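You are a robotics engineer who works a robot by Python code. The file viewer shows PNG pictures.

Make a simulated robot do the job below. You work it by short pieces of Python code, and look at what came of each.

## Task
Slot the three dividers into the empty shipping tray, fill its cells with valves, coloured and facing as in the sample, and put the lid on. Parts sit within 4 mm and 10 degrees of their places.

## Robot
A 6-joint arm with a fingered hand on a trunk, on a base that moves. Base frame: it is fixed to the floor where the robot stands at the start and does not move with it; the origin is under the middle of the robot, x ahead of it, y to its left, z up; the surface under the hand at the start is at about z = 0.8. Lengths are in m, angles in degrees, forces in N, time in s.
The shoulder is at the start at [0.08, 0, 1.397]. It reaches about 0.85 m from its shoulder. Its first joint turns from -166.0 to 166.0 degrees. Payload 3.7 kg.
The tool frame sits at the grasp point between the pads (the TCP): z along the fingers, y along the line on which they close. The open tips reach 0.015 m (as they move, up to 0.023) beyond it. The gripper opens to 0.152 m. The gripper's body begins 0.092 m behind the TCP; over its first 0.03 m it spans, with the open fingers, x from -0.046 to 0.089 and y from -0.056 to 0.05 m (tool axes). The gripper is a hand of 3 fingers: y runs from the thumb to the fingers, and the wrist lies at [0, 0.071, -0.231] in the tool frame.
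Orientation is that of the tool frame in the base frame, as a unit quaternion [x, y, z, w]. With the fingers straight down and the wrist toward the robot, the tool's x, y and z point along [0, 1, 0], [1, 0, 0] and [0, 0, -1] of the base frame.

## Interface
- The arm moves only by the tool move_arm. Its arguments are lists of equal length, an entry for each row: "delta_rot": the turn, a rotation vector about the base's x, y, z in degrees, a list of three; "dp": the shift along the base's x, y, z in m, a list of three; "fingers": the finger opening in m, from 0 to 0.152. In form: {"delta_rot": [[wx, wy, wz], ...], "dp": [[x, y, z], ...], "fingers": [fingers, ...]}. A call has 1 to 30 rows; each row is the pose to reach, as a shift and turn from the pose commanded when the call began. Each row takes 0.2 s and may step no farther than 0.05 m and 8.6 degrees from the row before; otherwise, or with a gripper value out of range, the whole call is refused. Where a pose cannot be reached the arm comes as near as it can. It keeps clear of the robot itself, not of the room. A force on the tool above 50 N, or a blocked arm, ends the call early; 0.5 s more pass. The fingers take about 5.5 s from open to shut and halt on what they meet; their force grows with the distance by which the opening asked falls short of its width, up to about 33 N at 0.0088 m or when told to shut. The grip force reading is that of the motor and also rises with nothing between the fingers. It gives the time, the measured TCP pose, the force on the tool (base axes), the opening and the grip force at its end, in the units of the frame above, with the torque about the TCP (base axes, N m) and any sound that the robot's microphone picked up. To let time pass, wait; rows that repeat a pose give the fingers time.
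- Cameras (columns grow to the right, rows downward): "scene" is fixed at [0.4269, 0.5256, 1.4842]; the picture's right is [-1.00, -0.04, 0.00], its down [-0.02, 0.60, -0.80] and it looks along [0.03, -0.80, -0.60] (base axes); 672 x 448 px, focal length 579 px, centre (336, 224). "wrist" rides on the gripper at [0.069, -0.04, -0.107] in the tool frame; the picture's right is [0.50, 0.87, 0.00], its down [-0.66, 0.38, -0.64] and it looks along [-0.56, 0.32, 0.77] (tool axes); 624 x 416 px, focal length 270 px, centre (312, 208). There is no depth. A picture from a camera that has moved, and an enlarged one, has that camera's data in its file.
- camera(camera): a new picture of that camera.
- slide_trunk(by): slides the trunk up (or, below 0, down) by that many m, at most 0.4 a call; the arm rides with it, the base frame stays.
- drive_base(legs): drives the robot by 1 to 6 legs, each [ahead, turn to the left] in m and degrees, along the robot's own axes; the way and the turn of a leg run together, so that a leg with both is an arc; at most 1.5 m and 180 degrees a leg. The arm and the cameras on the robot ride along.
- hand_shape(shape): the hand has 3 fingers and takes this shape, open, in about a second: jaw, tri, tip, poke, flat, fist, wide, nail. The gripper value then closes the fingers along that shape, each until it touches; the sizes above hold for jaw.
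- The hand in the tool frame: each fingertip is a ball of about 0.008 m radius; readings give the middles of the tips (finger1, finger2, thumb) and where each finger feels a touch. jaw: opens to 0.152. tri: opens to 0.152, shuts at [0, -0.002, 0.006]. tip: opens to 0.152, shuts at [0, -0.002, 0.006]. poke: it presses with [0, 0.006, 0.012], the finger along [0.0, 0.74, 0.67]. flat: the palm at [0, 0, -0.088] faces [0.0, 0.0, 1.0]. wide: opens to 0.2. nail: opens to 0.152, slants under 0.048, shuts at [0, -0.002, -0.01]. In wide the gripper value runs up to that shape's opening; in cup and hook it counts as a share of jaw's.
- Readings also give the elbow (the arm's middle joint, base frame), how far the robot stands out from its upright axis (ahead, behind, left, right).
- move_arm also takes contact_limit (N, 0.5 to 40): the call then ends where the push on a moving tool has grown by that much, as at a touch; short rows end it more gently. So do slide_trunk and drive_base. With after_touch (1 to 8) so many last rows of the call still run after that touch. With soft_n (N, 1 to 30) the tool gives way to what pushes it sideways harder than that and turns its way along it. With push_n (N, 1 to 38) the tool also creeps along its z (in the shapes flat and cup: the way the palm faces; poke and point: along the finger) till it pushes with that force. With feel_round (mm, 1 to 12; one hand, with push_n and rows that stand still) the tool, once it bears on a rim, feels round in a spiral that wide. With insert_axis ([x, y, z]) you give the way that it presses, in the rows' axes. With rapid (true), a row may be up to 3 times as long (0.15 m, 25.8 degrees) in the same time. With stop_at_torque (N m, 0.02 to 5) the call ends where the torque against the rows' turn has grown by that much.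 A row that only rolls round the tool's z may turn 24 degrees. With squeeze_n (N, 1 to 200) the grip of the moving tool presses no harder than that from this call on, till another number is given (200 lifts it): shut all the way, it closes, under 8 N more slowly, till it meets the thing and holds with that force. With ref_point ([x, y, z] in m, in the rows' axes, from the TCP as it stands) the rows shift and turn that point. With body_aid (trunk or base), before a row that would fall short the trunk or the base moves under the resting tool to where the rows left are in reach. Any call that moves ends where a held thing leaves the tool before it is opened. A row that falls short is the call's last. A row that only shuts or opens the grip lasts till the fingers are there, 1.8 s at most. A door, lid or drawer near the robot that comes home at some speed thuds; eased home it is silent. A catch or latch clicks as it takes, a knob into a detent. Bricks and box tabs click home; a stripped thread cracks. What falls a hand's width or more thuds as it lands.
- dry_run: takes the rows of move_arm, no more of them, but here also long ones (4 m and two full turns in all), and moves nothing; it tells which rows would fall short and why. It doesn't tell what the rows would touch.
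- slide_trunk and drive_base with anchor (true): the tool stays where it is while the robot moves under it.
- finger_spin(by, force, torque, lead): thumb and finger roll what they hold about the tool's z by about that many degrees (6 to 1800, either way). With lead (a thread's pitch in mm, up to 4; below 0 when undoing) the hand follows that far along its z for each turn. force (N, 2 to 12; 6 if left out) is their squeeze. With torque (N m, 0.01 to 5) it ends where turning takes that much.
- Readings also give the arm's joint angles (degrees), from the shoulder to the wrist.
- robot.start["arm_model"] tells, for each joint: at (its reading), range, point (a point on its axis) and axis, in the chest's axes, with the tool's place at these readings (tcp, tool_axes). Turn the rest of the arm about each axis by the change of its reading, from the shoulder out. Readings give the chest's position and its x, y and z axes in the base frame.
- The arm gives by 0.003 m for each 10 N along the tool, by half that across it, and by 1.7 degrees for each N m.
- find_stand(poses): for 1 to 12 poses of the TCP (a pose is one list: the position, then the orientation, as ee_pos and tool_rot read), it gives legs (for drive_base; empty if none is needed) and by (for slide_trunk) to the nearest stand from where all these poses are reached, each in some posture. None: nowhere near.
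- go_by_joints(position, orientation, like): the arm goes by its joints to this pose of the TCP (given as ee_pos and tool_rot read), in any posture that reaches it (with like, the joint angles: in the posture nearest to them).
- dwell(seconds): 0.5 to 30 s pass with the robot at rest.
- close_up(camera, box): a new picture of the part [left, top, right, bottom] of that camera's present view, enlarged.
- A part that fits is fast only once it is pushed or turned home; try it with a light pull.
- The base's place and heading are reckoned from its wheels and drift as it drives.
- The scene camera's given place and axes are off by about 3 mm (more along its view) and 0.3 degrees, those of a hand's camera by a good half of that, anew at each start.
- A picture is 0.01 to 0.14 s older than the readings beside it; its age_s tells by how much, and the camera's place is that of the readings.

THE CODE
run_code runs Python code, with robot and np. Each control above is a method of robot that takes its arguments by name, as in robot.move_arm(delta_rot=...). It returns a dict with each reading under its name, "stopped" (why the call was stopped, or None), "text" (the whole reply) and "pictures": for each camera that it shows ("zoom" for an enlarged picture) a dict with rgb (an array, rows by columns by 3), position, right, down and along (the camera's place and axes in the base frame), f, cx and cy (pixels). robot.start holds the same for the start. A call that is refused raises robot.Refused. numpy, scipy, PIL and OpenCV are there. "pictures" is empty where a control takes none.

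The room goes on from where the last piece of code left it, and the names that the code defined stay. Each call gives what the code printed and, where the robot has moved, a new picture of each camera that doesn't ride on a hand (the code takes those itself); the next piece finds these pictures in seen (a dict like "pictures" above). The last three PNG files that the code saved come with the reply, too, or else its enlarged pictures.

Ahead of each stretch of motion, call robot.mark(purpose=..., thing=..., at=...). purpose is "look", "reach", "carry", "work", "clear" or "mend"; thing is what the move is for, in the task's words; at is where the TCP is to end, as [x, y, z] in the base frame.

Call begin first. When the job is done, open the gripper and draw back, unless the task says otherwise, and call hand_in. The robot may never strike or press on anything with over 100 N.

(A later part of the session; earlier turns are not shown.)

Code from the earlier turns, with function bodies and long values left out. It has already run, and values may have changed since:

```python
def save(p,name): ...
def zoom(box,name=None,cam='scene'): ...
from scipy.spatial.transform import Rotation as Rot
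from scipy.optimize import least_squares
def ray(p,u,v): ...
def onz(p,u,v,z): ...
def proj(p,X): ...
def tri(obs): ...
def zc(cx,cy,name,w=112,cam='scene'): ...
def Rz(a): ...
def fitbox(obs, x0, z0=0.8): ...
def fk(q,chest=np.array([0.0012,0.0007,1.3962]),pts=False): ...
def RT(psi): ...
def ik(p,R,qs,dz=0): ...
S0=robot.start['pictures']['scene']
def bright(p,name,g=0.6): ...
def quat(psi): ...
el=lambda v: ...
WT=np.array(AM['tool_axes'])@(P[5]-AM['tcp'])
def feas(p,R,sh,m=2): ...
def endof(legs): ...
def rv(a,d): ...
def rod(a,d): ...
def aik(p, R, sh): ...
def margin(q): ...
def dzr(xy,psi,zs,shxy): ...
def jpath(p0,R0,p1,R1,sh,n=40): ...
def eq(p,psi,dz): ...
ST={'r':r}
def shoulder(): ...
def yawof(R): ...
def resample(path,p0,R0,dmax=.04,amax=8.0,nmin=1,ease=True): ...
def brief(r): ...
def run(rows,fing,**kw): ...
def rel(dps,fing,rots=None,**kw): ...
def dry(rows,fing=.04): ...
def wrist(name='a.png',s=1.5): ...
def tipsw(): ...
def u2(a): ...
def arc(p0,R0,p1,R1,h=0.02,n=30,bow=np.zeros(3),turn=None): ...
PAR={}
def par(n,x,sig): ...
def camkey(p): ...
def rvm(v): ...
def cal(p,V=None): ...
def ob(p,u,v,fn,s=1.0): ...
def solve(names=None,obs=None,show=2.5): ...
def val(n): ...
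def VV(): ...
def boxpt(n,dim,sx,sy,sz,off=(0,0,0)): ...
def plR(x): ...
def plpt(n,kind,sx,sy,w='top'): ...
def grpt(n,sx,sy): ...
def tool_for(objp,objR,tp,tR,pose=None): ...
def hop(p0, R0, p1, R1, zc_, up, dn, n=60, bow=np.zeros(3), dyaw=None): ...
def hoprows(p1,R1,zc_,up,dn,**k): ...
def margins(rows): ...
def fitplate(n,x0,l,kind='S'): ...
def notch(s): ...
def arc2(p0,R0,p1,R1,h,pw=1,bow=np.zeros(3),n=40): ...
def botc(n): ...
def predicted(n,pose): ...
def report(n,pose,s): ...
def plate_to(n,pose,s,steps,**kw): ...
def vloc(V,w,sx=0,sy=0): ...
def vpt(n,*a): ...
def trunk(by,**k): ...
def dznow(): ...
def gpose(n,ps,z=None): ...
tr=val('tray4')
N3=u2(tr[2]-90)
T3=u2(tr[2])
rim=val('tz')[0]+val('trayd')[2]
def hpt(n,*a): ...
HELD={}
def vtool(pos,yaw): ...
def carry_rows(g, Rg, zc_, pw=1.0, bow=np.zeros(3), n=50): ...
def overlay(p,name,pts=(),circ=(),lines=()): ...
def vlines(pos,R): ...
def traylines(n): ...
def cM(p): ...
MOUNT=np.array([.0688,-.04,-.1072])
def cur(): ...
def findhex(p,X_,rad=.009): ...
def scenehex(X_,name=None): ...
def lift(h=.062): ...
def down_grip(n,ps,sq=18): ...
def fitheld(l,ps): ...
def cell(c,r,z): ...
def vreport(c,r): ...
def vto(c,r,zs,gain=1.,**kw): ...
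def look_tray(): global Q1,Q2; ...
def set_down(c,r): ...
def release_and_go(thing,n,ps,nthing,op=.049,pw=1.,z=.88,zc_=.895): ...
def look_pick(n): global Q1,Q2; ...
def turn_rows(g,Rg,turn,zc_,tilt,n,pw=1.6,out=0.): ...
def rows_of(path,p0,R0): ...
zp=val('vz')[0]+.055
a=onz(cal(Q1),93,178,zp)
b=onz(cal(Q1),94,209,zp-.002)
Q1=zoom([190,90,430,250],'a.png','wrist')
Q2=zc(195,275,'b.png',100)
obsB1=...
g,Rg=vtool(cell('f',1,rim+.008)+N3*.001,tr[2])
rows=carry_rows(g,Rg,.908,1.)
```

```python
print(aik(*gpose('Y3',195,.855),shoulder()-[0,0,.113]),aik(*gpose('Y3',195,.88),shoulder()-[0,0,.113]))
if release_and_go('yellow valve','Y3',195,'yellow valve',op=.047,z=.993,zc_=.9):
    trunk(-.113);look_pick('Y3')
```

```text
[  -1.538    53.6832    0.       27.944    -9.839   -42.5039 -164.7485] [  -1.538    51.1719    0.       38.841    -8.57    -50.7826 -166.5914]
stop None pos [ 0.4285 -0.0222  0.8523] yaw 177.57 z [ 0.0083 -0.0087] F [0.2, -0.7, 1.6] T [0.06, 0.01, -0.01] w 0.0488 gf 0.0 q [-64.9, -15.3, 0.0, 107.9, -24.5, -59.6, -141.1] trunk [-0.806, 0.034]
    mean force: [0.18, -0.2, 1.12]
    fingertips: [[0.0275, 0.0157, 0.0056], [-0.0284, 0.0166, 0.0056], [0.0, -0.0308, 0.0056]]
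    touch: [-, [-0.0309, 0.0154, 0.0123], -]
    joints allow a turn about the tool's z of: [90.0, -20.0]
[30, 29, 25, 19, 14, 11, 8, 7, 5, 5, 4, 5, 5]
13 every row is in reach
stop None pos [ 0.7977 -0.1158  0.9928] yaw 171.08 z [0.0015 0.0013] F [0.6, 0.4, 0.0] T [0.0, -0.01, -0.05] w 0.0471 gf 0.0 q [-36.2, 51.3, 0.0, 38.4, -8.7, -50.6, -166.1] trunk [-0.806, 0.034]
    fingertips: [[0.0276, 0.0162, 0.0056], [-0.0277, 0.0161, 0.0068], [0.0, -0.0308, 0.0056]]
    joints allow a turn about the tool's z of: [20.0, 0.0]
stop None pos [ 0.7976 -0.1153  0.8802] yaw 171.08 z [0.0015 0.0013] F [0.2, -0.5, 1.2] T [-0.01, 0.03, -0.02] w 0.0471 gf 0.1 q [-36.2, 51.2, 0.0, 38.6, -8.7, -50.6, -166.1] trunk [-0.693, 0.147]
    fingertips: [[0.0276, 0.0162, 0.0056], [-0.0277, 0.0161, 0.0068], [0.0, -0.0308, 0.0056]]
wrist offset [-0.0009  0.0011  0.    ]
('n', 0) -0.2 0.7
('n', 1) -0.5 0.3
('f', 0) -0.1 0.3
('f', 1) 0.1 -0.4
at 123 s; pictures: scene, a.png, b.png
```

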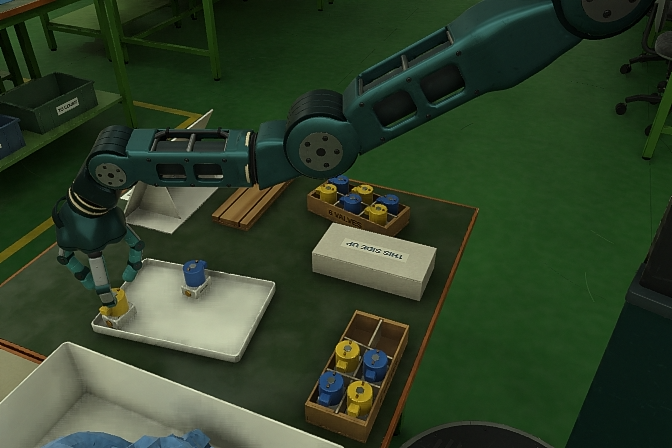

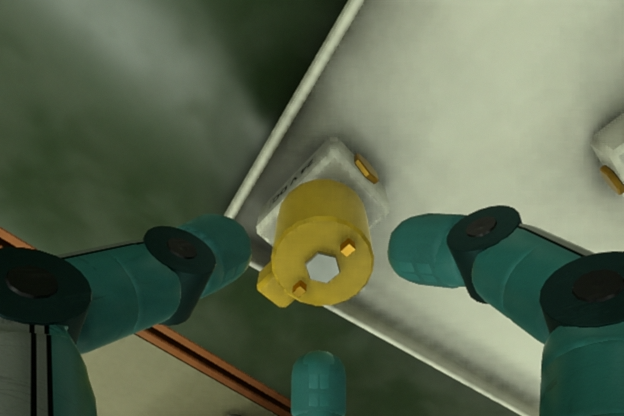

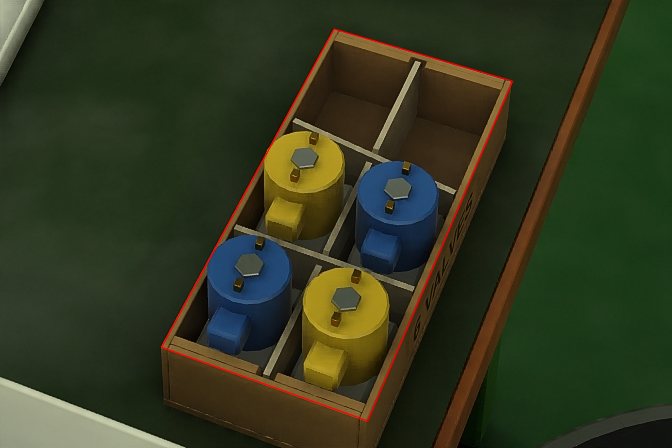

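```python
N2=zc(368,348,'a.png',100);N3z=zc(350,392,'b.png',112)
```

```text
at 123 s; pictures: a.png, b.png
```

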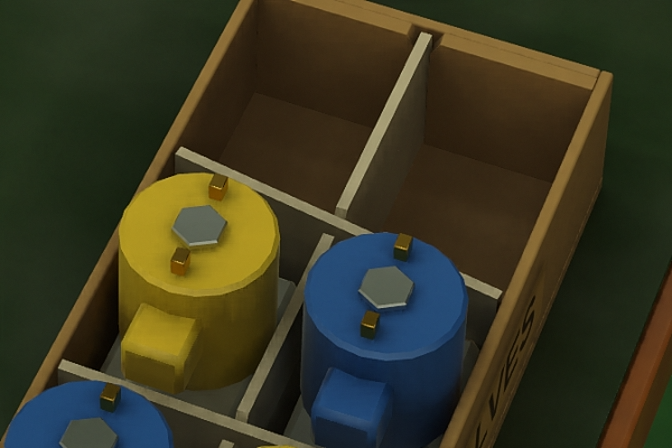

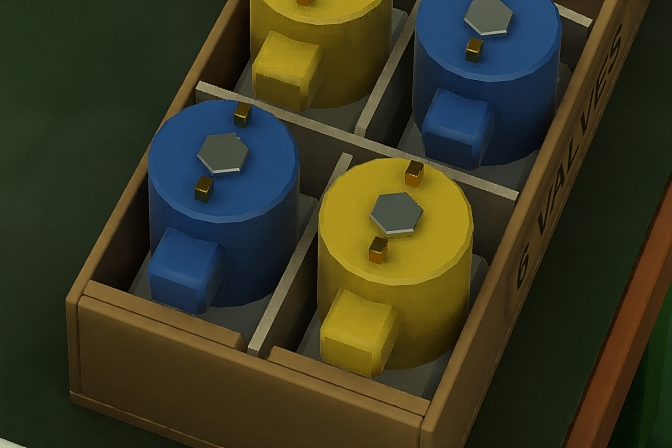

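```python
def tcoord(p,u,v,z=None):
    d=onz(cal(p),u,v,rim if z is None else z)-np.r_[tr[:2],0];return np.round(np.array([d@N3,d@T3])*1e3,1)
print('rear',tcoord(N2,179,150),tcoord(N2,500,296),'front',tcoord(N3z,198,85),tcoord(N3z,516,196))
def down_grip(n,ps,sq=18,z0=.8565):
    g,Rg=gpose(n,ps,z0);h=cur()[0][2]-g[2]
    zs=[z for z in (.018,.009) if z<h-.004]
    run([(g+[0,0,z],Rg) for z in zs+[.003,0,0]],[.047]*len(zs)+[.046,.045,0],squeeze_n=sq)
    print('err',g-cur()[0])
    if ST['r']['gripper_force']<9: r=robot.dwell(seconds=.5);ST['r']=r;brief(r)
    return ST['r']['gripper_force']>9 and .022<ST['r']['grip_width']<.042
PAR['Y3']['x'][:2]+=[-.0005,.0008]
if down_grip('Y3',195):
    robot.mark(purpose='carry',thing='yellow valve',at=list(map(float,cell('n',2,.854))))
    trunk(.058)
Q1=zoom([190,90,430,250],'a.png','wrist')
```

```text
rear [ 38.8 -35.3] [-39.5 -23.2] front [39.5 29.1] [-39.4  30.5]
stop None pos [ 0.7966 -0.1165  0.8543] yaw 171.08 z [0.0015 0.0013] F [-0.4, 0.1, -0.3] T [0.01, 0.0, 0.0] w 0.0312 gf 12.4 q [-36.1, 53.4, 0.0, 28.5, -9.9, -42.8, -164.5] trunk [-0.693, 0.147]
    fingertips: [[0.02, 0.011, 0.007], [-0.0193, 0.0111, 0.006], [-0.0005, -0.0223, 0.0051]]
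    touch: [[0.0145, 0.0087, 0.0062], [-0.0143, 0.0071, 0.0058], [0.0006, -0.0174, 0.0044]]
    joints allow a turn about the tool's z of: [10.0, 0.0]
err [ 0.0004 -0.0003  0.0022]
stop None pos [ 0.7971 -0.1157  0.9132] yaw 171.08 z [0.0015 0.0013] F [0.2, -0.1, -0.6] T [0.01, -0.02, 0.02] w 0.0308 gf 17.9 q [-36.1, 53.3, 0.0, 28.7, -9.9, -42.9, -164.5] trunk [-0.751, 0.089]
    fingertips: [[0.0203, 0.0103, 0.0058], [-0.0193, 0.0111, 0.006], [0.0, -0.0216, 0.0049]]
    touch: [[0.0147, 0.0084, 0.0041], [-0.0139, 0.0082, 0.0066], [0.0005, -0.0173, 0.0046]]
at 127 s; pictures: scene, a.png
```

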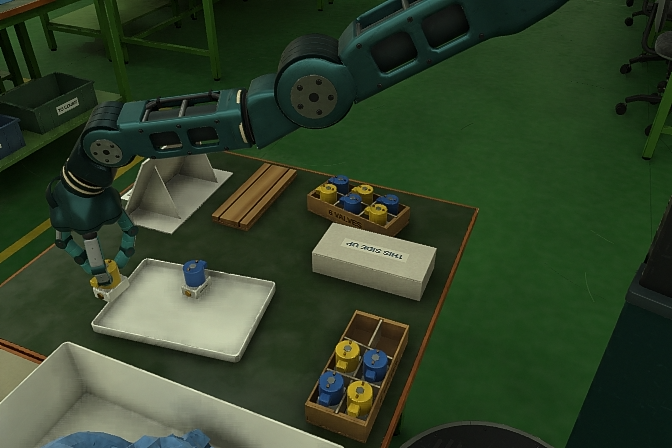

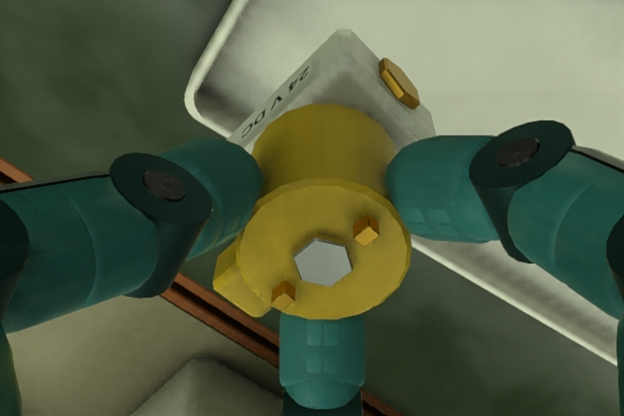

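```python
uv=proj(cal(S0),cur()[0]-[0,0,.015]);Q2=zc(*uv,'b.png',100)
```

```text
at 127 s; pictures: b.png
```

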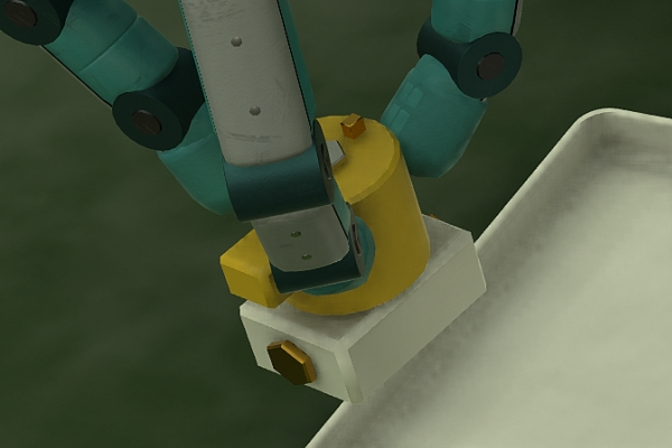

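```python
fitheld([(Q1,323,261,'hex'),(Q1,283,298,'pin',1),(Q1,367,232,'pin',-1),(Q1,344,27,'bb',-1,-1),(Q1,351,55,'bt',-1,-1),(Q1,436,131,'bt',-1,1),(Q1,427,100,'bb',-1,1),
(Q2,352,121,'pin',-1),(Q2,341,349,'bt',1,1),(Q2,358,405,'bb',1,1),(Q2,471,232,'bt',-1,1),(Q2,488,290,'bb',-1,1),(Q2,237,305,'bt',1,-1)],195)
g,Rg=vtool(cell('n',2,rim+.008),tr[2]);print(g,Rg[:,2])
rows=carry_rows(g,Rg,.915,1.,bow=-T3*.02);print(margins(rows))
print([ (round(np.linalg.norm((X_-cell('f',1,0))[:2]),3),round(np.linalg.norm(X_[:2]-val('B1')[:2]),3),round(X_[2],3)) for X_,Q in rows])
```

```text
rms 1.88 [((344.0, 27.0), [-1.0, -3.1]), ((351.0, 55.0), [-2.9, -1.6]), ((436.0, 131.0), [1.5, 6.6]), ((427.0, 100.0), [1.3, 4.3])]
valve [ 0.7978 -0.1189  0.8635 66.456   0.7887 -0.8835] in tool [ 0.0032 -0.0014  0.0492]
[ 0.3692 -0.0606  0.8954] [-0.0082  0.0197 -0.9998]
[6, 4, 3, 2, 2, 2, 3, 5, 8, 12, 11, 11]
[(np.float64(0.361), np.float64(0.115), np.float64(0.913)), (np.float64(0.323), np.float64(0.088), np.float64(0.914)), (np.float64(0.285), np.float64(0.075), np.float64(0.914)), (np.float64(0.247), np.float64(0.082), np.float64(0.914)), (np.float64(0.21), np.float64(0.105), np.float64(0.915)), (np.float64(0.173), np.float64(0.137), np.float64(0.915)), (np.float64(0.137), np.float64(0.173), np.float64(0.915)), (np.float64(0.103), np.float64(0.211), np.float64(0.914)), (np.float64(0.072), np.float64(0.249), np.float64(0.913)), (np.float64(0.054), np.float64(0.288), np.float64(0.909)), (np.float64(0.061), np.float64(0.327), np.float64(0.901)), (np.float64(0.071), np.float64(0.346), np.float64(0.895))]
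at 127 s; pictures: none, as the robot has not moved
```

```python
def fitheld(l,ps):
    R0=cur()[1];p0=l[0][0]['position']-R0@MOUNT;n='held';par(n,np.r_[p0+R0[:,2]*.0497,yawof(R0)-ps+90,0,0],[.003,.003,.0015,5,2,2])
    par('hs',[0,0,0],.001)
    obs=[(o[0],np.array(o[1:3],float),(lambda V,f=hpt(n,*o[3:]),k=(camkey(o[0])=='scene'): f(V)+k*V['hs']),1.2 if o[3] in('hex','pin') else 2.5) for o in l]
    solve([n,'hs'],obs);x=val(n);HELD['p']=R0.T@(x[:3]-p0);HELD['R']=R0.T@plR(x);print('valve',x,'in tool',HELD['p'],'at tips',HELD['p']+HELD['R']@[0,0,.044],val('hs'));del PAR[n],PAR['hs']
fitheld([(Q1,323,261,'hex'),(Q1,283,298,'pin',1),(Q1,367,232,'pin',-1),(Q1,344,27,'bb',-1,-1),(Q1,351,55,'bt',-1,-1),
(Q2,352,121,'pin',-1),(Q2,341,349,'bt',1,1),(Q2,358,405,'bb',1,1),(Q2,471,232,'bt',-1,1),(Q2,488,290,'bb',-1,1),(Q2,237,305,'bt',1,-1)],195)
g,Rg=vtool(cell('n',2,rim+.008),tr[2]);print(g,Rg[:,2])
rows=carry_rows(g,Rg,.915,1.,bow=-T3*.02);print(margins(rows))
if dry(rows,0.):
    run(rows,0.);d=vreport('n',2);look_tray()
```

```text
rms 0.7 []
valve [ 0.7968 -0.1178  0.863  65.7546  0.4974  0.1916] in tool [ 0.0023 -0.0003  0.0497] at tips [ 0.0019 -0.0006  0.0057] [ 0.0004 -0.0007  0.0006]
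[ 0.3695 -0.0611  0.8959] [ 0.0076  0.0084 -0.9999]
[6, 4, 3, 2, 2, 2, 3, 5, 7, 12, 11, 10]
12 every row is in reach
stop None pos [ 0.3701 -0.0632  0.8974] yaw 175.05 z [0.0103 0.0095] F [-0.7, 0.3, -1.0] T [0.02, -0.02, -0.02] w 0.0308 gf 17.5 q [-62.2, -26.9, 0.0, 136.9, -20.9, -75.1, -148.1] trunk [-0.751, 0.089]
    fingertips: [[0.0203, 0.0103, 0.0058], [-0.0193, 0.0111, 0.006], [0.0, -0.0216, 0.0049]]
    touch: [[0.0156, 0.0089, 0.0052], [-0.0134, 0.0079, 0.0059], [-0.0003, -0.0168, 0.0059]]
    joints allow a turn about the tool's z of: [60.0, -10.0]
valve n,t,z mm arm [ 1.5 -1.7 43.8] scene [ 0.7  0.5 43.8] [69.7 -0.1 -0.1]
at 130 s; pictures: scene, a.png, b.png
```

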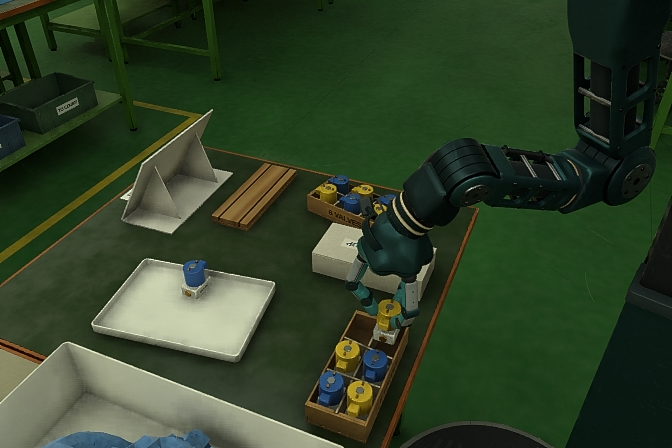

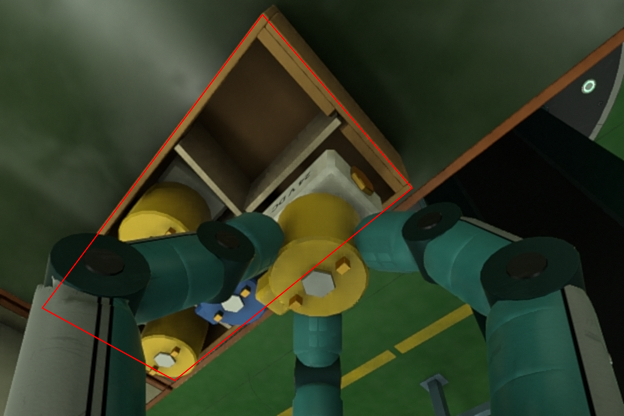

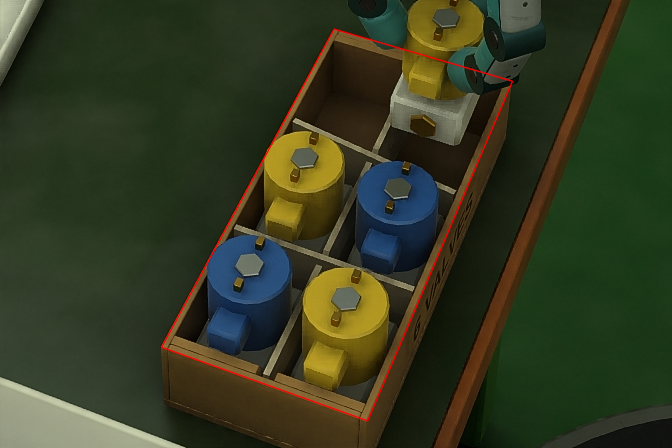

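```python
d=set_down('n',2);look_tray()
```

```text
stop None pos [ 0.3679 -0.0619  0.8613] yaw 175.05 z [0.0075 0.0096] F [0.4, 0.3, -1.3] T [0.02, 0.03, -0.01] w 0.031 gf 18.0 q [-63.0, -28.0, 0.0, 129.7, -22.3, -67.8, -144.2] trunk [-0.751, 0.089]
    fingertips: [[0.0203, 0.0103, 0.0058], [-0.0193, 0.0111, 0.006], [0.0, -0.0216, 0.0049]]
    touch: [[0.0145, 0.0095, 0.0053], [-0.0142, 0.0084, 0.0063], [-0.0009, -0.0174, 0.0047]]
    joints allow a turn about the tool's z of: [60.0, -10.0]
valve n,t,z mm arm [-1.2 -1.3  7.7] scene [-1.2  1.5  7.7] [69.7 -0.1  0. ]
stop stopped in row 4: the force on the tool changed by as much as was asked; the commanded pose now lies on the row's line, as far along as the tool got pos [ 0.3694 -0.0615  0.8551] yaw 175.05 z [0.0075 0.0096] F [-1.1, -0.7, 0.3] T [0.02, -0.02, -0.03] w 0.0311 gf 17.7 q [-62.6, -27.9, 0.0, 128.3, -22.2, -66.4, -144.0] trunk [-0.751, 0.089]
    fingertips: [[0.0184, 0.0107, 0.005], [-0.0193, 0.0111, 0.006], [0.0, -0.0216, 0.0049]]
    touch: [[0.0148, 0.0094, 0.0057], [-0.0144, 0.0078, 0.0059], [0.0002, -0.0173, 0.0054]]
    joints allow a turn about the tool's z of: [70.0, -10.0]
    stopped in row 4: the force on the tool changed by as much as was asked; the commanded pose now lies on the row's line, as far along as the tool got
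valve n,t,z mm arm [ 0.1 -0.3  1.5] scene [0.  1.6 1.5] [69.7 -0.1  0. ]
at 133 s; pictures: scene, a.png, b.png
```

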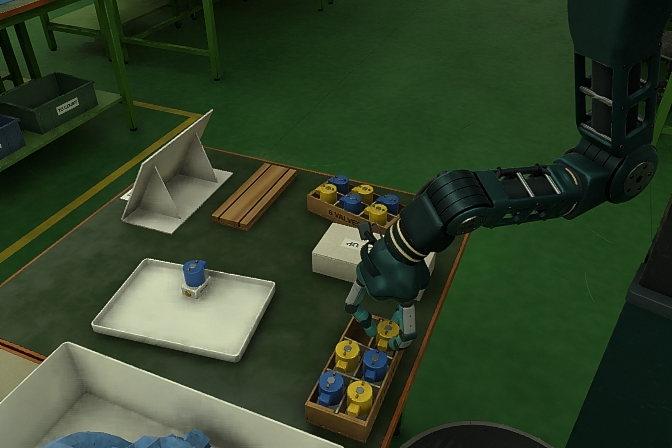

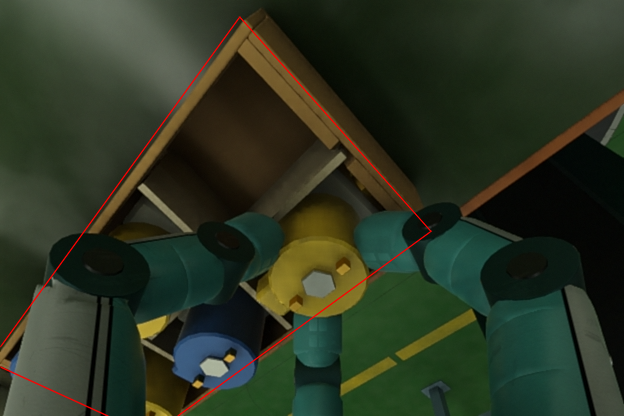

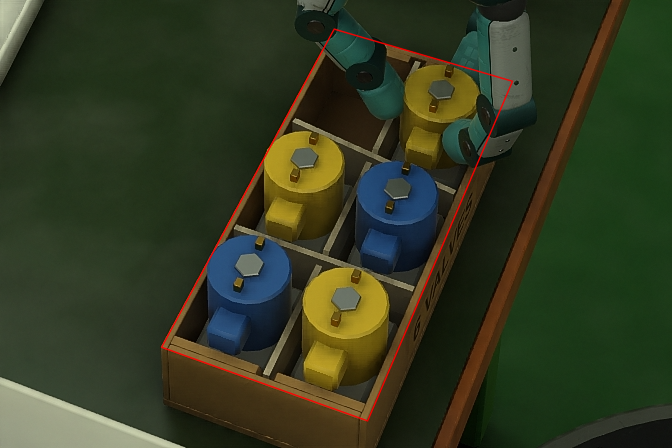

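```python
sh=shoulder();sh[2]+=0.081-dznow()
for ps in (315,317): print(ps,aik(cell('f',2,.897),RT(tr[2]+ps-90),sh))
p0,R0=cur();robot.mark(purpose='clear',thing='yellow valve',at=list(map(float,p0+[0,0,.03])))
rel([[0,0,0]],.047)
if ST['r']['grip_width']>.043:
    trunk(.032)
    g,Rg=gpose('B1',316,.88)
    robot.mark(purpose='reach',thing='blue valve',at=list(map(float,gpose('B1',316)[0])))
    p0,R0=cur();rows=resample(arc2(p0,R0,g,Rg,.01),p0,R0);print(margins(rows))
    if dry(rows):
        run(rows,.047);look_pick('B1')
```

```text
315 [   4.3066   -6.3195    0.      102.4187   37.6767 -112.9835   70.9618]
317 [   4.039    -5.9618    0.      102.0633   37.2664 -114.0331   69.4722]
stop None pos [ 0.3687 -0.0618  0.8546] yaw 175.05 z [0.0075 0.0096] F [0.0, -0.2, 0.5] T [0.03, -0.02, -0.03] w 0.0465 gf 0.1 q [-62.7, -28.0, 0.0, 128.2, -22.4, -66.3, -143.8] trunk [-0.751, 0.089]
    mean force: [0.38, -0.03, 0.27]
    fingertips: [[0.0269, 0.0147, 0.0066], [-0.0268, 0.0155, 0.0064], [0.0006, -0.0315, 0.0059]]
    joints allow a turn about the tool's z of: [70.0, -10.0]
stop None pos [ 0.3687 -0.0616  0.8857] yaw 175.05 z [0.006  0.0082] F [0.2, 0.2, -0.4] T [0.0, 0.0, -0.01] w 0.0466 gf 0.0 q [-62.8, -27.9, 0.0, 128.2, -22.4, -66.4, -143.7] trunk [-0.783, 0.057]
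    fingertips: [[0.0272, 0.0158, 0.0059], [-0.0268, 0.0155, 0.0064], [0.0006, -0.0315, 0.0059]]
[20, 23, 27, 31, 35, 37, 37, 37, 35, 24]
10 every row is in reach
stop None pos [ 0.6913 -0.1892  0.8811] yaw 110.73 z [-0.0066  0.0029] F [0.2, 0.5, -0.2] T [0.01, 0.0, -0.03] w 0.0468 gf 0.0 q [-34.2, 36.6, 0.0, 48.6, -38.6, -73.3, -103.6] trunk [-0.783, 0.057]
    fingertips: [[0.0272, 0.0158, 0.0059], [-0.0268, 0.0155, 0.0064], [0.0006, -0.0315, 0.0059]]
    joints allow a turn about the tool's z of: [20.0, -50.0]
wrist offset [-0.0011  0.0015  0.    ]
('n', 0) -0.2 0.7
('n', 1) -0.6 0.3
('n', 2) 0.4 -0.1
('f', 0) -0.1 0.3
('f', 1) 0.1 -0.4
at 138 s; pictures: scene, a.png, b.png
```

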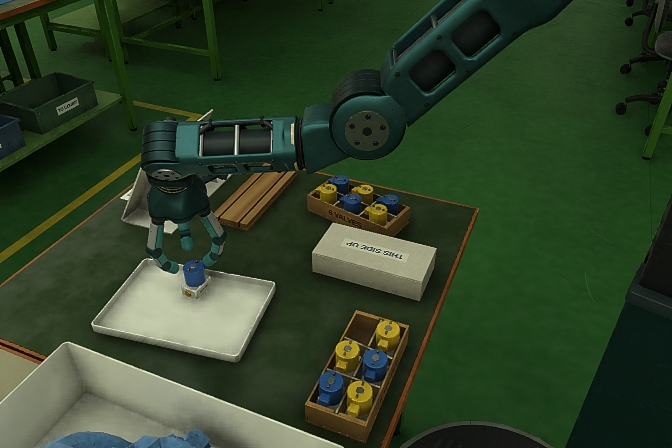

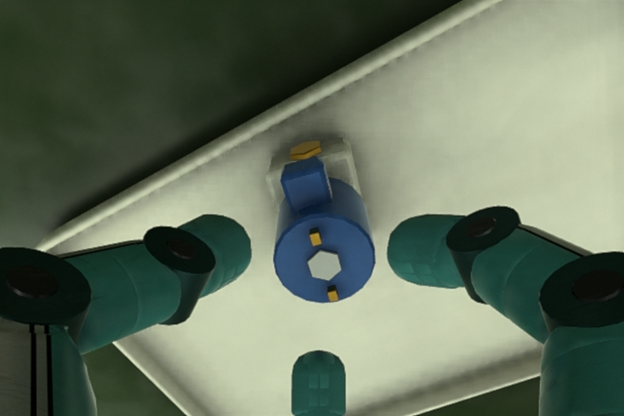

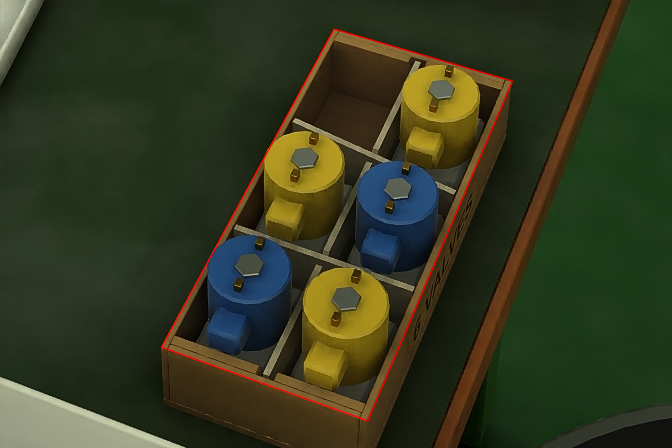

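```python
PAR['B1']['x'][:2]+=[-.0005,.0007]
if down_grip('B1',316,z0=.856):
    robot.mark(purpose='carry',thing='blue valve',at=list(map(float,cell('f',2,.854))))
    trunk(.054)
Q1=zoom([190,90,430,250],'a.png','wrist');uv=proj(cal(S0),cur()[0]-[0,0,.015]);Q2=zc(*uv,'b.png',100)
```

```text
stop None pos [ 0.6896 -0.1892  0.8557] yaw 110.87 z [ 0.005  -0.0052] F [0.1, 0.0, 0.4] T [0.01, -0.03, -0.04] w 0.0311 gf 13.0 q [-34.4, 37.3, 0.0, 41.4, -40.7, -68.0, -98.6] trunk [-0.783, 0.057]
    fingertips: [[0.0201, 0.0109, 0.0048], [-0.0185, 0.011, 0.0061], [0.0, -0.0234, 0.0053]]
    touch: [[0.015, 0.0072, 0.0058], [-0.0142, 0.0064, 0.0063], [0.0008, -0.0177, 0.0043]]
    joints allow a turn about the tool's z of: [10.0, -50.0]
err [-0.0004  0.0001  0.0003]
stop None pos [ 0.6884 -0.1892  0.9095] yaw 110.87 z [ 0.005  -0.0052] F [-0.4, -0.4, -1.6] T [0.02, -0.02, -0.01] w 0.0307 gf 18.0 q [-34.4, 37.3, 0.0, 41.3, -40.8, -67.8, -98.5] trunk [-0.837, 0.003]
    fingertips: [[0.019, 0.0108, 0.0047], [-0.0179, 0.0103, 0.0056], [0.0, -0.0234, 0.0053]]
    touch: [[0.0151, 0.0073, 0.0044], [-0.0142, 0.0061, 0.0058], [0.0008, -0.0177, 0.005]]
at 141 s; pictures: scene, a.png, b.png
```

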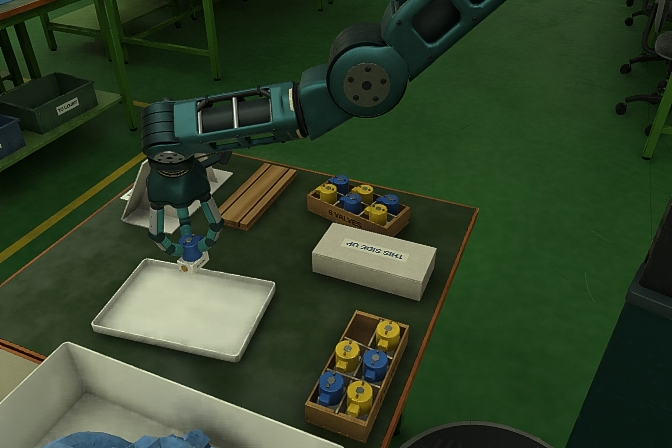

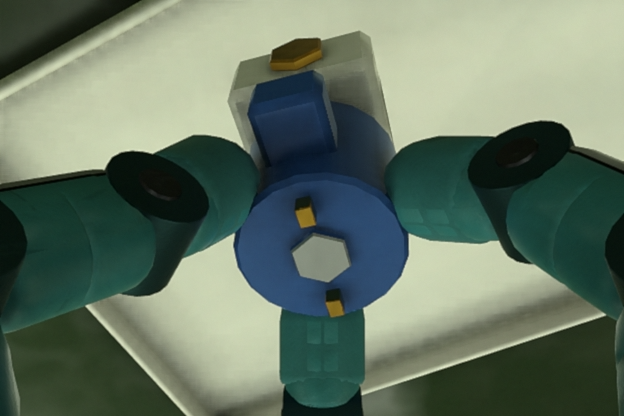

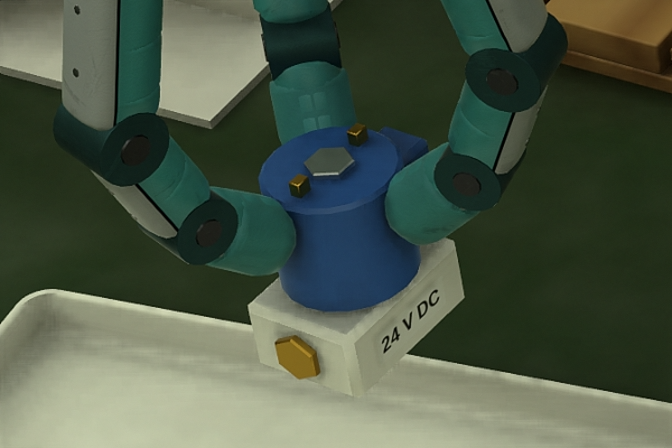

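```python
fitheld([(Q1,321,257,'hex'),(Q1,306,217,'pin',1),(Q1,336,309,'pin',-1),(Q1,227,96,'bt',1,1),(Q1,376,59,'bt',1,-1),(Q1,237,63,'bb',1,1),(Q1,369,29,'bb',1,-1),
(Q2,329,160,'hex'),(Q2,357,128,'pin',1),(Q2,298,180,'pin',-1),(Q2,356,398,'bb',-1,-1),(Q2,344,336,'bt',-1,-1),(Q2,247,305,'bt',-1,1),(Q2,261,361,'bb',-1,1),(Q2,456,241,'bt',1,-1),(Q2,466,298,'bb',1,-1)],316)
g,Rg=vtool(cell('f',2,rim+.007)+N3*.001-T3*.001,tr[2]);print(g,Rg[:,2],aik(g,Rg,shoulder()))
best=None
import io,contextlib
for pw in (1.6,1.8,2,2.2,2.4,2.6):
  for tl in (0,5,10):
    with contextlib.redirect_stdout(io.StringIO()): rr=turn_rows(g,Rg,-175,.900,tl,23,pw,0)
    m=min(margins(rr)[:-2])
    if best is None or m>best[0]: best=(m,pw,tl,rr)
print(best[:3]);rows=best[3];print(margins(rows));print([ (round(np.linalg.norm((X_-cell('f',1,0))[:2]),3),round(np.linalg.norm((X_-cell('n',2,0))[:2]),3),round(yawof(Q)),round(X_[2],3)) for X_,Q in rows[-6:]])
dry(rows,0.)
```

```text
rms 0.8 [((344.0, 336.0), [1.0, 2.6])]
valve [   0.6865   -0.1905    0.8599 -115.121    -0.1607   -0.5123] in tool [ 0.003  -0.0007  0.0497] at tips [ 0.0025 -0.0012  0.0057] [ 0.0007 -0.0002  0.0001]
[ 0.4075 -0.0808  0.895 ] [-0.0148  0.0052 -0.9999] [   5.0307   -5.8008    0.      101.3958   37.6021 -114.2954   69.7535]
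(-99, 1.6, 0)
[7, -7, -99, -99, -99, -99, -99, -99, -99, -99, -99, -7, 0, -6, -11, -14, -15, -15, -13, -11, -7, -3, 1]
[(np.float64(0.098), np.float64(0.116), -26, np.float64(0.9)), (np.float64(0.082), np.float64(0.093), -34, np.float64(0.899)), (np.float64(0.071), np.float64(0.073), -42, np.float64(0.898)), (np.float64(0.065), np.float64(0.057), -49, np.float64(0.897)), (np.float64(0.063), np.float64(0.046), -57, np.float64(0.895)), (np.float64(0.063), np.float64(0.042), -64, np.float64(0.895))]
23 would fall short: row 3, 4, 5, 6, 7, 8, 9, 10, 11, 12, 14, 15, 16, 17, 18, 19, 20, 21, 22, 23 (row 3: the arm is stretched; short by 0.001 m and 5.0 degrees; another posture of the arm reaches the last pose; with body_aid the robot looks for a place from which the rows are in reach)
at 141 s; pictures: scene
```

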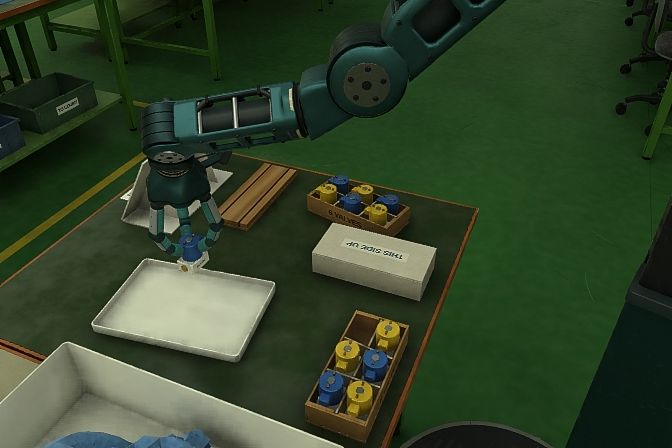

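```python
def opt_turn(g,Rg,turn,zc_,n=28,tmax=14):
    p0,R0=cur();y0=yawof(R0);dy=turn+((yawof(Rg)-y0-turn+180)%360-180);sh=shoulder()
    w0=Rot.from_matrix(R0@RT(y0).T).as_rotvec(degrees=True);w1=Rot.from_matrix(Rg@RT(y0+dy).T).as_rotvec(degrees=True)
    S=np.linspace(0,1,n+1)[1:];K=np.array([np.sin(np.pi*k*S) for k in range(1,7)])
    def build(x):
        a=S+x[:6]@K;b=S+x[6:10]@K[:4];t=x[10:13]@K[:3]*30;rows=[]
        for s,ai,bi,ti in zip(S,a,b,t):
            X_=p0+(g-p0)*ai;X_[2]=zc_+(p0[2]-zc_)*(1-s)**3+(g[2]-zc_)*s**8
            az=np.degrees(np.arctan2(*(X_-sh)[1::-1]))
            rows.append((X_,rvm(-ti*u2(az+90))@rvm(w0*(1-s)+w1*s)@RT(y0+dy*bi)))
        return rows,a,b,t
    def f(x):
        rows,a,b,t=build(x);e=[]
        for i,(X_,Q) in enumerate(rows):
            dd=np.linalg.norm(X_+Q@WT-sh);q=aik(X_,Q,sh)
            e+=[max(0,dd-.599)*1000,0 if q is None else max(0,-112.5-q[5]-(2 if i>=n-2 else 0))*2]
        return np.r_[e,np.diff(np.r_[0,0,a,1],2)*40,np.diff(np.r_[0,0,b,1],2)*40,np.maximum(0,np.abs(np.diff(np.r_[0,b]))*abs(dy)-8.1)*10,np.maximum(0,np.abs(np.diff(np.r_[0,a]))*np.linalg.norm(g-p0)-.042)*500,t*.05]
    r=least_squares(f,np.r_[0,.15,0,0,0,0,0,0,0,0,.2,0,0],max_nfev=40);rows,a,b,t=build(r.x);print(a.round(2),t.round());return rows
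rows=opt_turn(g,Rg,-175,.898,26);print(margins(rows));print([ (round(np.linalg.norm((X_-cell('f',1,0))[:2]),3),round(np.linalg.norm((X_-cell('n',2,0))[:2]),3),round(yawof(Q)),round(X_[2],3)) for X_,Q in rows[-6:]])
print('max step',max(np.degrees(Rot.from_matrix(b[1]@a[1].T).magnitude()) for a,b in zip(rows,rows[1:])))
dry(rows,0.)
```

```text
[0.01 0.02 0.04 0.07 0.1  0.13 0.16 0.18 0.19 0.2  0.21 0.21 0.22 0.23 0.25 0.28 0.32 0.38 0.46 0.56 0.66 0.76 0.85 0.92 0.96 1.  ] [ 1.  1.  2.  2.  3.  3.  4.  4.  5.  6.  7.  8. 10. 11. 13. 15. 16. 17. 17. 17. 15. 13. 11.  8.  4.  0.]
[12, 9, 7, 6, 7, 7, 7, 7, 6, 7, 9, 8, 6, 5, 4, 3, 2, 2, 2, 3, 3, 3, 3, 3, 2, 1]
[(np.float64(0.12), np.float64(0.143), -51, np.float64(0.898)), (np.float64(0.096), np.float64(0.113), -56, np.float64(0.897)), (np.float64(0.078), np.float64(0.087), -59, np.float64(0.897)), (np.float64(0.068), np.float64(0.067), -61, np.float64(0.896)), (np.float64(0.064), np.float64(0.053), -63, np.float64(0.896)), (np.float64(0.063), np.float64(0.042), -64, np.float64(0.895))]
max step 8.276097403302224
26 every row is in reach
at 141 s; pictures: scene
```

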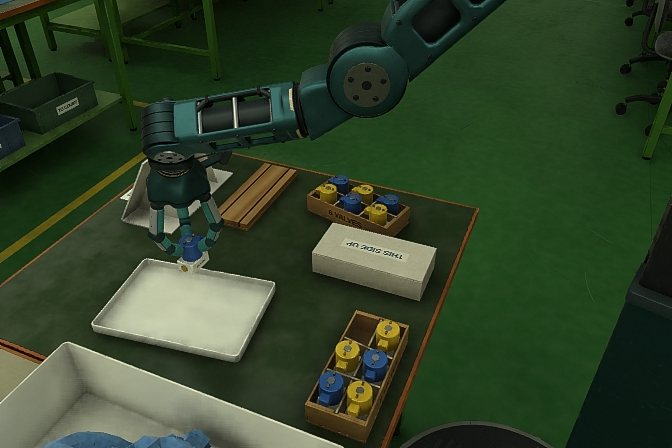

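```python
run(rows,0.);d=vreport('f',2);look_tray();Q3=zoom([190,90,430,250],'c.png','wrist')
```

```text
stop None pos [ 0.407  -0.083   0.8951] yaw -64.46 z [-0.0111  0.0036] F [0.4, -1.2, -0.4] T [-0.01, -0.01, 0.01] w 0.0314 gf 17.8 q [-28.8, -6.0, 0.0, 101.8, 37.3, -114.6, 69.4] trunk [-0.837, 0.003]
    fingertips: [[0.019, 0.0108, 0.0047], [-0.0179, 0.0103, 0.0056], [0.0, -0.0234, 0.0053]]
    touch: [[0.0148, 0.0073, 0.0045], [-0.0145, 0.0063, 0.006], [0.001, -0.0179, 0.0052]]
    joints allow a turn about the tool's z of: [100.0, 0.0]
valve n,t,z mm arm [ 1.5 -3.2 41.5] scene [ 1.  -2.3 41.5] [69.6  0.  -0.2]
at 147 s; pictures: scene, a.png, b.png, c.png
```

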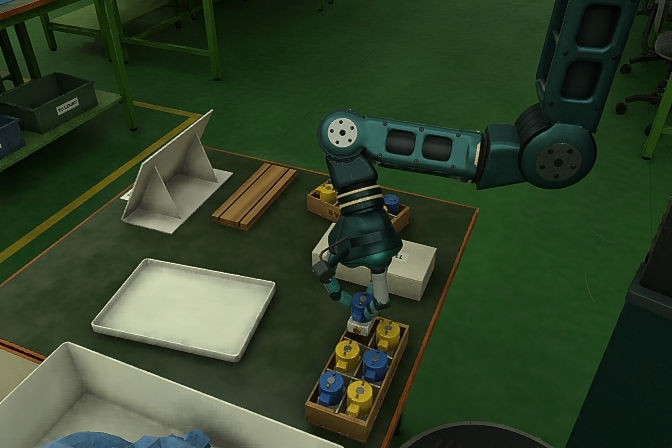

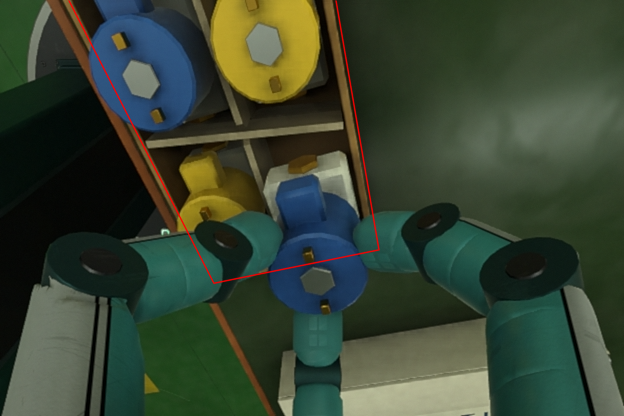

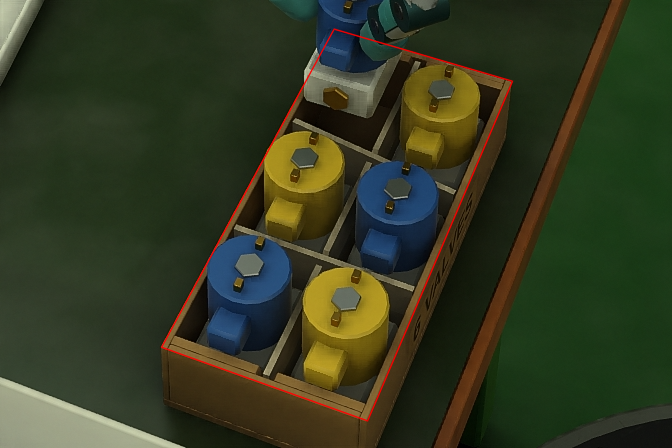

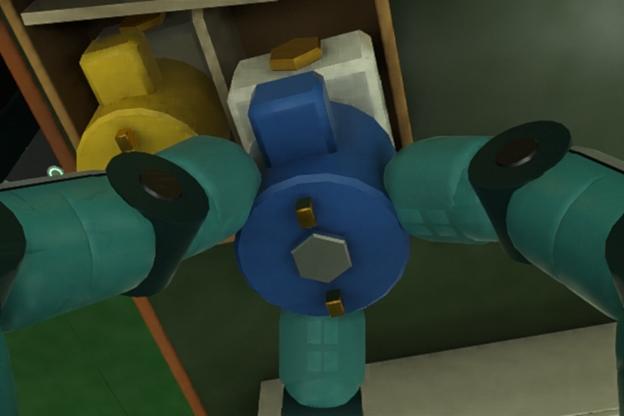

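```python
d=vto('f',2,[38,32,24,17,12],.85,contact_limit=4)
def vto2(c,r,steps,**kw):
    rows=[vtool(cell(c,r,val('tz')[0]+.003+z/1e3)+T3*t/1e3-HELD['off'],tr[2]) for t,z in steps]
    run(rows,0.,**kw);return vreport(c,r)
if ST['r']['stopped'] is None:
    robot.mark(purpose='mend',thing='rear short divider',at=list(map(float,cell('f',2,.865)+T3*.006)))
    d=vto2('f',2,[(2,11.5),(4,11),(5.8,11)],contact_limit=3)
Q1=zoom([140,10,440,210],'a.png','wrist');N2=zc(368,348,'b.png',100)
```

```text
stop None pos [ 0.4086 -0.0797  0.8638] yaw -64.46 z [-0.0115  0.0056] F [0.7, -0.2, -2.5] T [-0.01, -0.02, 0.02] w 0.0311 gf 18.5 q [-29.7, -5.4, 0.0, 94.5, 36.0, -108.7, 65.8] trunk [-0.837, 0.003]
    fingertips: [[0.019, 0.0108, 0.0047], [-0.0179, 0.0103, 0.0056], [0.0, -0.0234, 0.0053]]
    touch: [[0.0148, 0.0078, 0.0045], [-0.0144, 0.0064, 0.0067], [0.0006, -0.0176, 0.0044]]
    joints allow a turn about the tool's z of: [100.0, -10.0]
valve n,t,z mm arm [ 1.8  0.5 10.2] scene [ 0.4  0.8 10.2] [69.6 -0.1 -0.2]
stop None pos [ 0.409  -0.0751  0.8676] yaw -64.46 z [-0.0213  0.0034] F [0.1, 0.7, -1.4] T [-0.01, -0.04, 0.01] w 0.031 gf 17.4 q [-30.8, -5.1, 0.0, 94.8, 36.5, -108.9, 67.3] trunk [-0.837, 0.003]
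    fingertips: [[0.019, 0.0108, 0.0047], [-0.0179, 0.0103, 0.0056], [0.0, -0.0234, 0.0053]]
    touch: [[0.0148, 0.0083, 0.0052], [-0.0133, 0.0081, 0.0062], [0.0013, -0.0182, 0.0056]]
    joints allow a turn about the tool's z of: [100.0, -10.0]
valve n,t,z mm arm [ 0.1  4.7 13.9] scene [-1.2  5.7 13.9] [69.6  0.2  0.3]
at 150 s; pictures: scene, a.png, b.png
```

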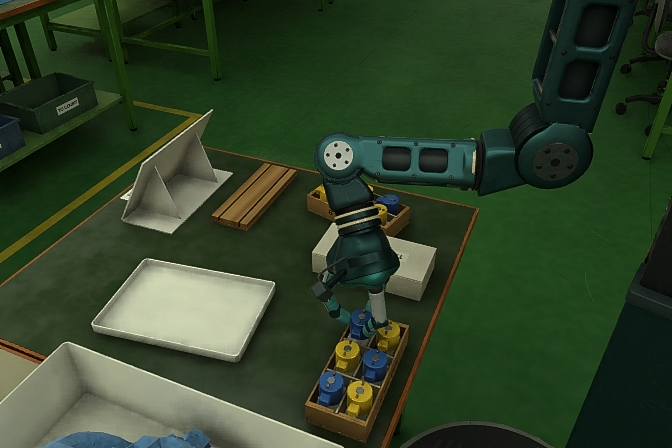

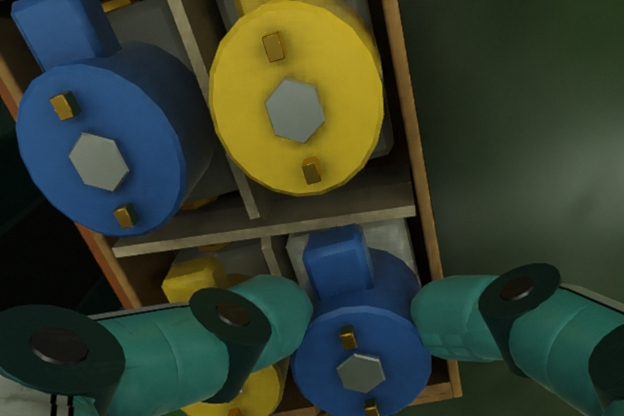

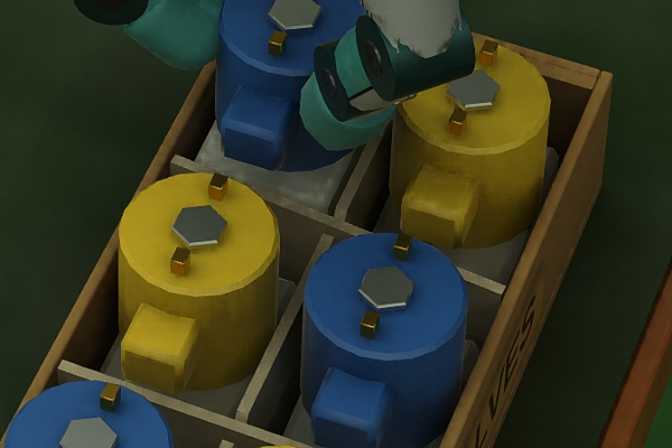

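```python
a=tcoord(N2,174,158);b=tcoord(N2,504,290);print(a,b)
need=(b[1]-a[1])/2*36/39.5;print(need)
c=T3*min(need,3.6)/1e3+N3*.0005+[0,0,-.001]
rel([c*.5,c],0.,contact_limit=3);d=vreport('f',2)
Q1=zoom([140,10,440,210],'a.png','wrist');N2=zc(368,348,'b.png',100)
```

```text
[ 38.9 -32.7] [-39.8 -25.1]
3.4632911392405066
stop None pos [ 0.411  -0.0697  0.8653] yaw -64.46 z [-0.0213  0.0034] F [-0.8, 0.2, -0.4] T [0.01, 0.02, -0.03] w 0.031 gf 18.3 q [-31.6, -4.8, 0.0, 94.0, 36.6, -108.1, 67.8] trunk [-0.837, 0.003]
    fingertips: [[0.019, 0.0108, 0.0047], [-0.0179, 0.0103, 0.0056], [0.0, -0.0234, 0.0053]]
    touch: [[0.0148, 0.0076, 0.0052], [-0.014, 0.0075, 0.0062], [0.0014, -0.0183, 0.0046]]
    joints allow a turn about the tool's z of: [100.0, -10.0]
valve n,t,z mm arm [ 0.2 10.4 11.6] scene [-0.8  9.6 11.6] [69.6  0.2  0.3]
at 151 s; pictures: scene, a.png, b.png
```

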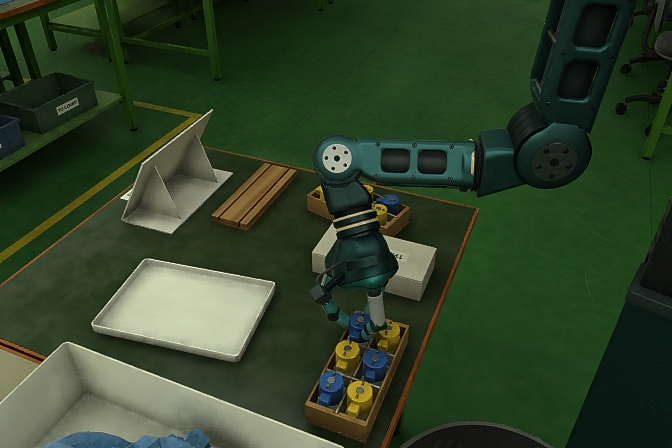

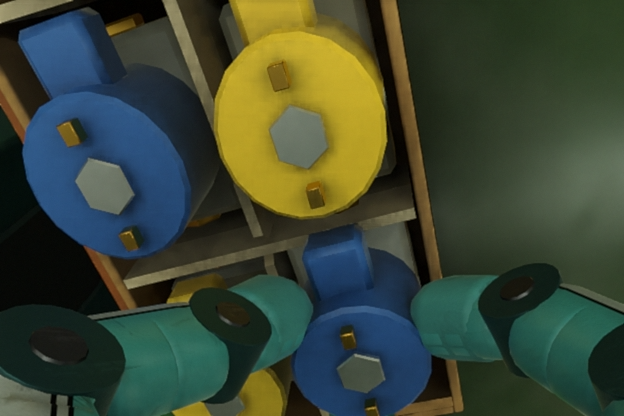

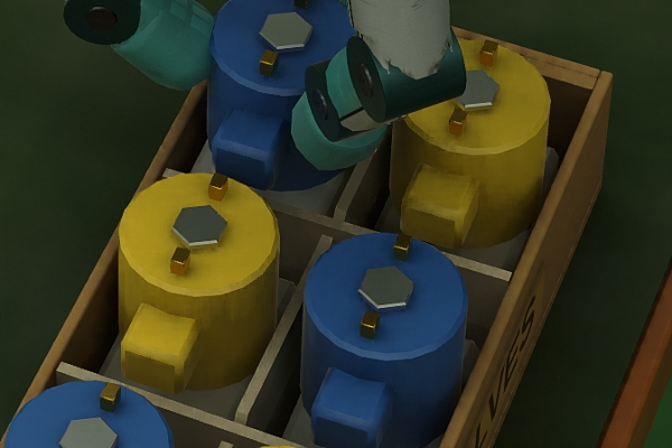

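```python
print(tcoord(N2,165,172),tcoord(N2,511,276))
robot.mark(purpose='carry',thing='blue valve',at=list(map(float,cell('f',2,.854))))
d=vto2('f',2,[(6,11),(2,10),(.3,8)],contact_limit=4)
if ST['r']['stopped'] is None: d=vto('f',2,[5,2,0,-2.5],.7,contact_limit=3)
look_tray()
```

```text
[ 39.2 -28.2] [-40.  -29.3]
stop None pos [ 0.4062 -0.0791  0.863 ] yaw -64.46 z [-0.0111  0.0036] F [0.9, -0.4, -1.1] T [0.0, 0.01, -0.02] w 0.031 gf 17.8 q [-29.6, -5.6, 0.0, 94.3, 35.9, -108.5, 65.4] trunk [-0.837, 0.003]
    fingertips: [[0.019, 0.0108, 0.0047], [-0.0179, 0.0103, 0.0056], [0.0, -0.0234, 0.0053]]
    touch: [[0.0153, 0.0084, 0.0046], [-0.0137, 0.0085, 0.0063], [0.001, -0.0179, 0.0041]]
    joints allow a turn about the tool's z of: [100.0, -10.0]
valve n,t,z mm arm [-0.6  0.1  9.4] scene [-1.   0.4  9.4] [69.6  0.  -0.2]
stop stopped in row 4: the force on the tool changed by as much as was asked; the commanded pose now lies on the row's line, as far along as the tool got pos [ 0.4082 -0.0807  0.8549] yaw -64.46 z [-0.0111  0.0036] F [0.3, -0.9, -0.3] T [0.02, -0.01, -0.03] w 0.0312 gf 18.4 q [-29.4, -5.2, 0.0, 92.4, 35.5, -107.3, 64.3] trunk [-0.837, 0.003]
    fingertips: [[0.019, 0.0108, 0.0047], [-0.0179, 0.0103, 0.0056], [0.0, -0.0234, 0.0053]]
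    touch: [[0.0155, 0.0082, 0.0051], [-0.0141, 0.0069, 0.0061], [0.0014, -0.0179, 0.0052]]
    joints allow a turn about the tool's z of: [100.0, -10.0]
    stopped in row 4: the force on the tool changed by as much as was asked; the commanded pose now lies on the row's line, as far along as the tool got
valve n,t,z mm arm [ 1.9 -0.7  1.2] scene [ 0.9 -1.2  1.2] [69.6  0.  -0.2]
at 153 s; pictures: scene, a.png, b.png
```

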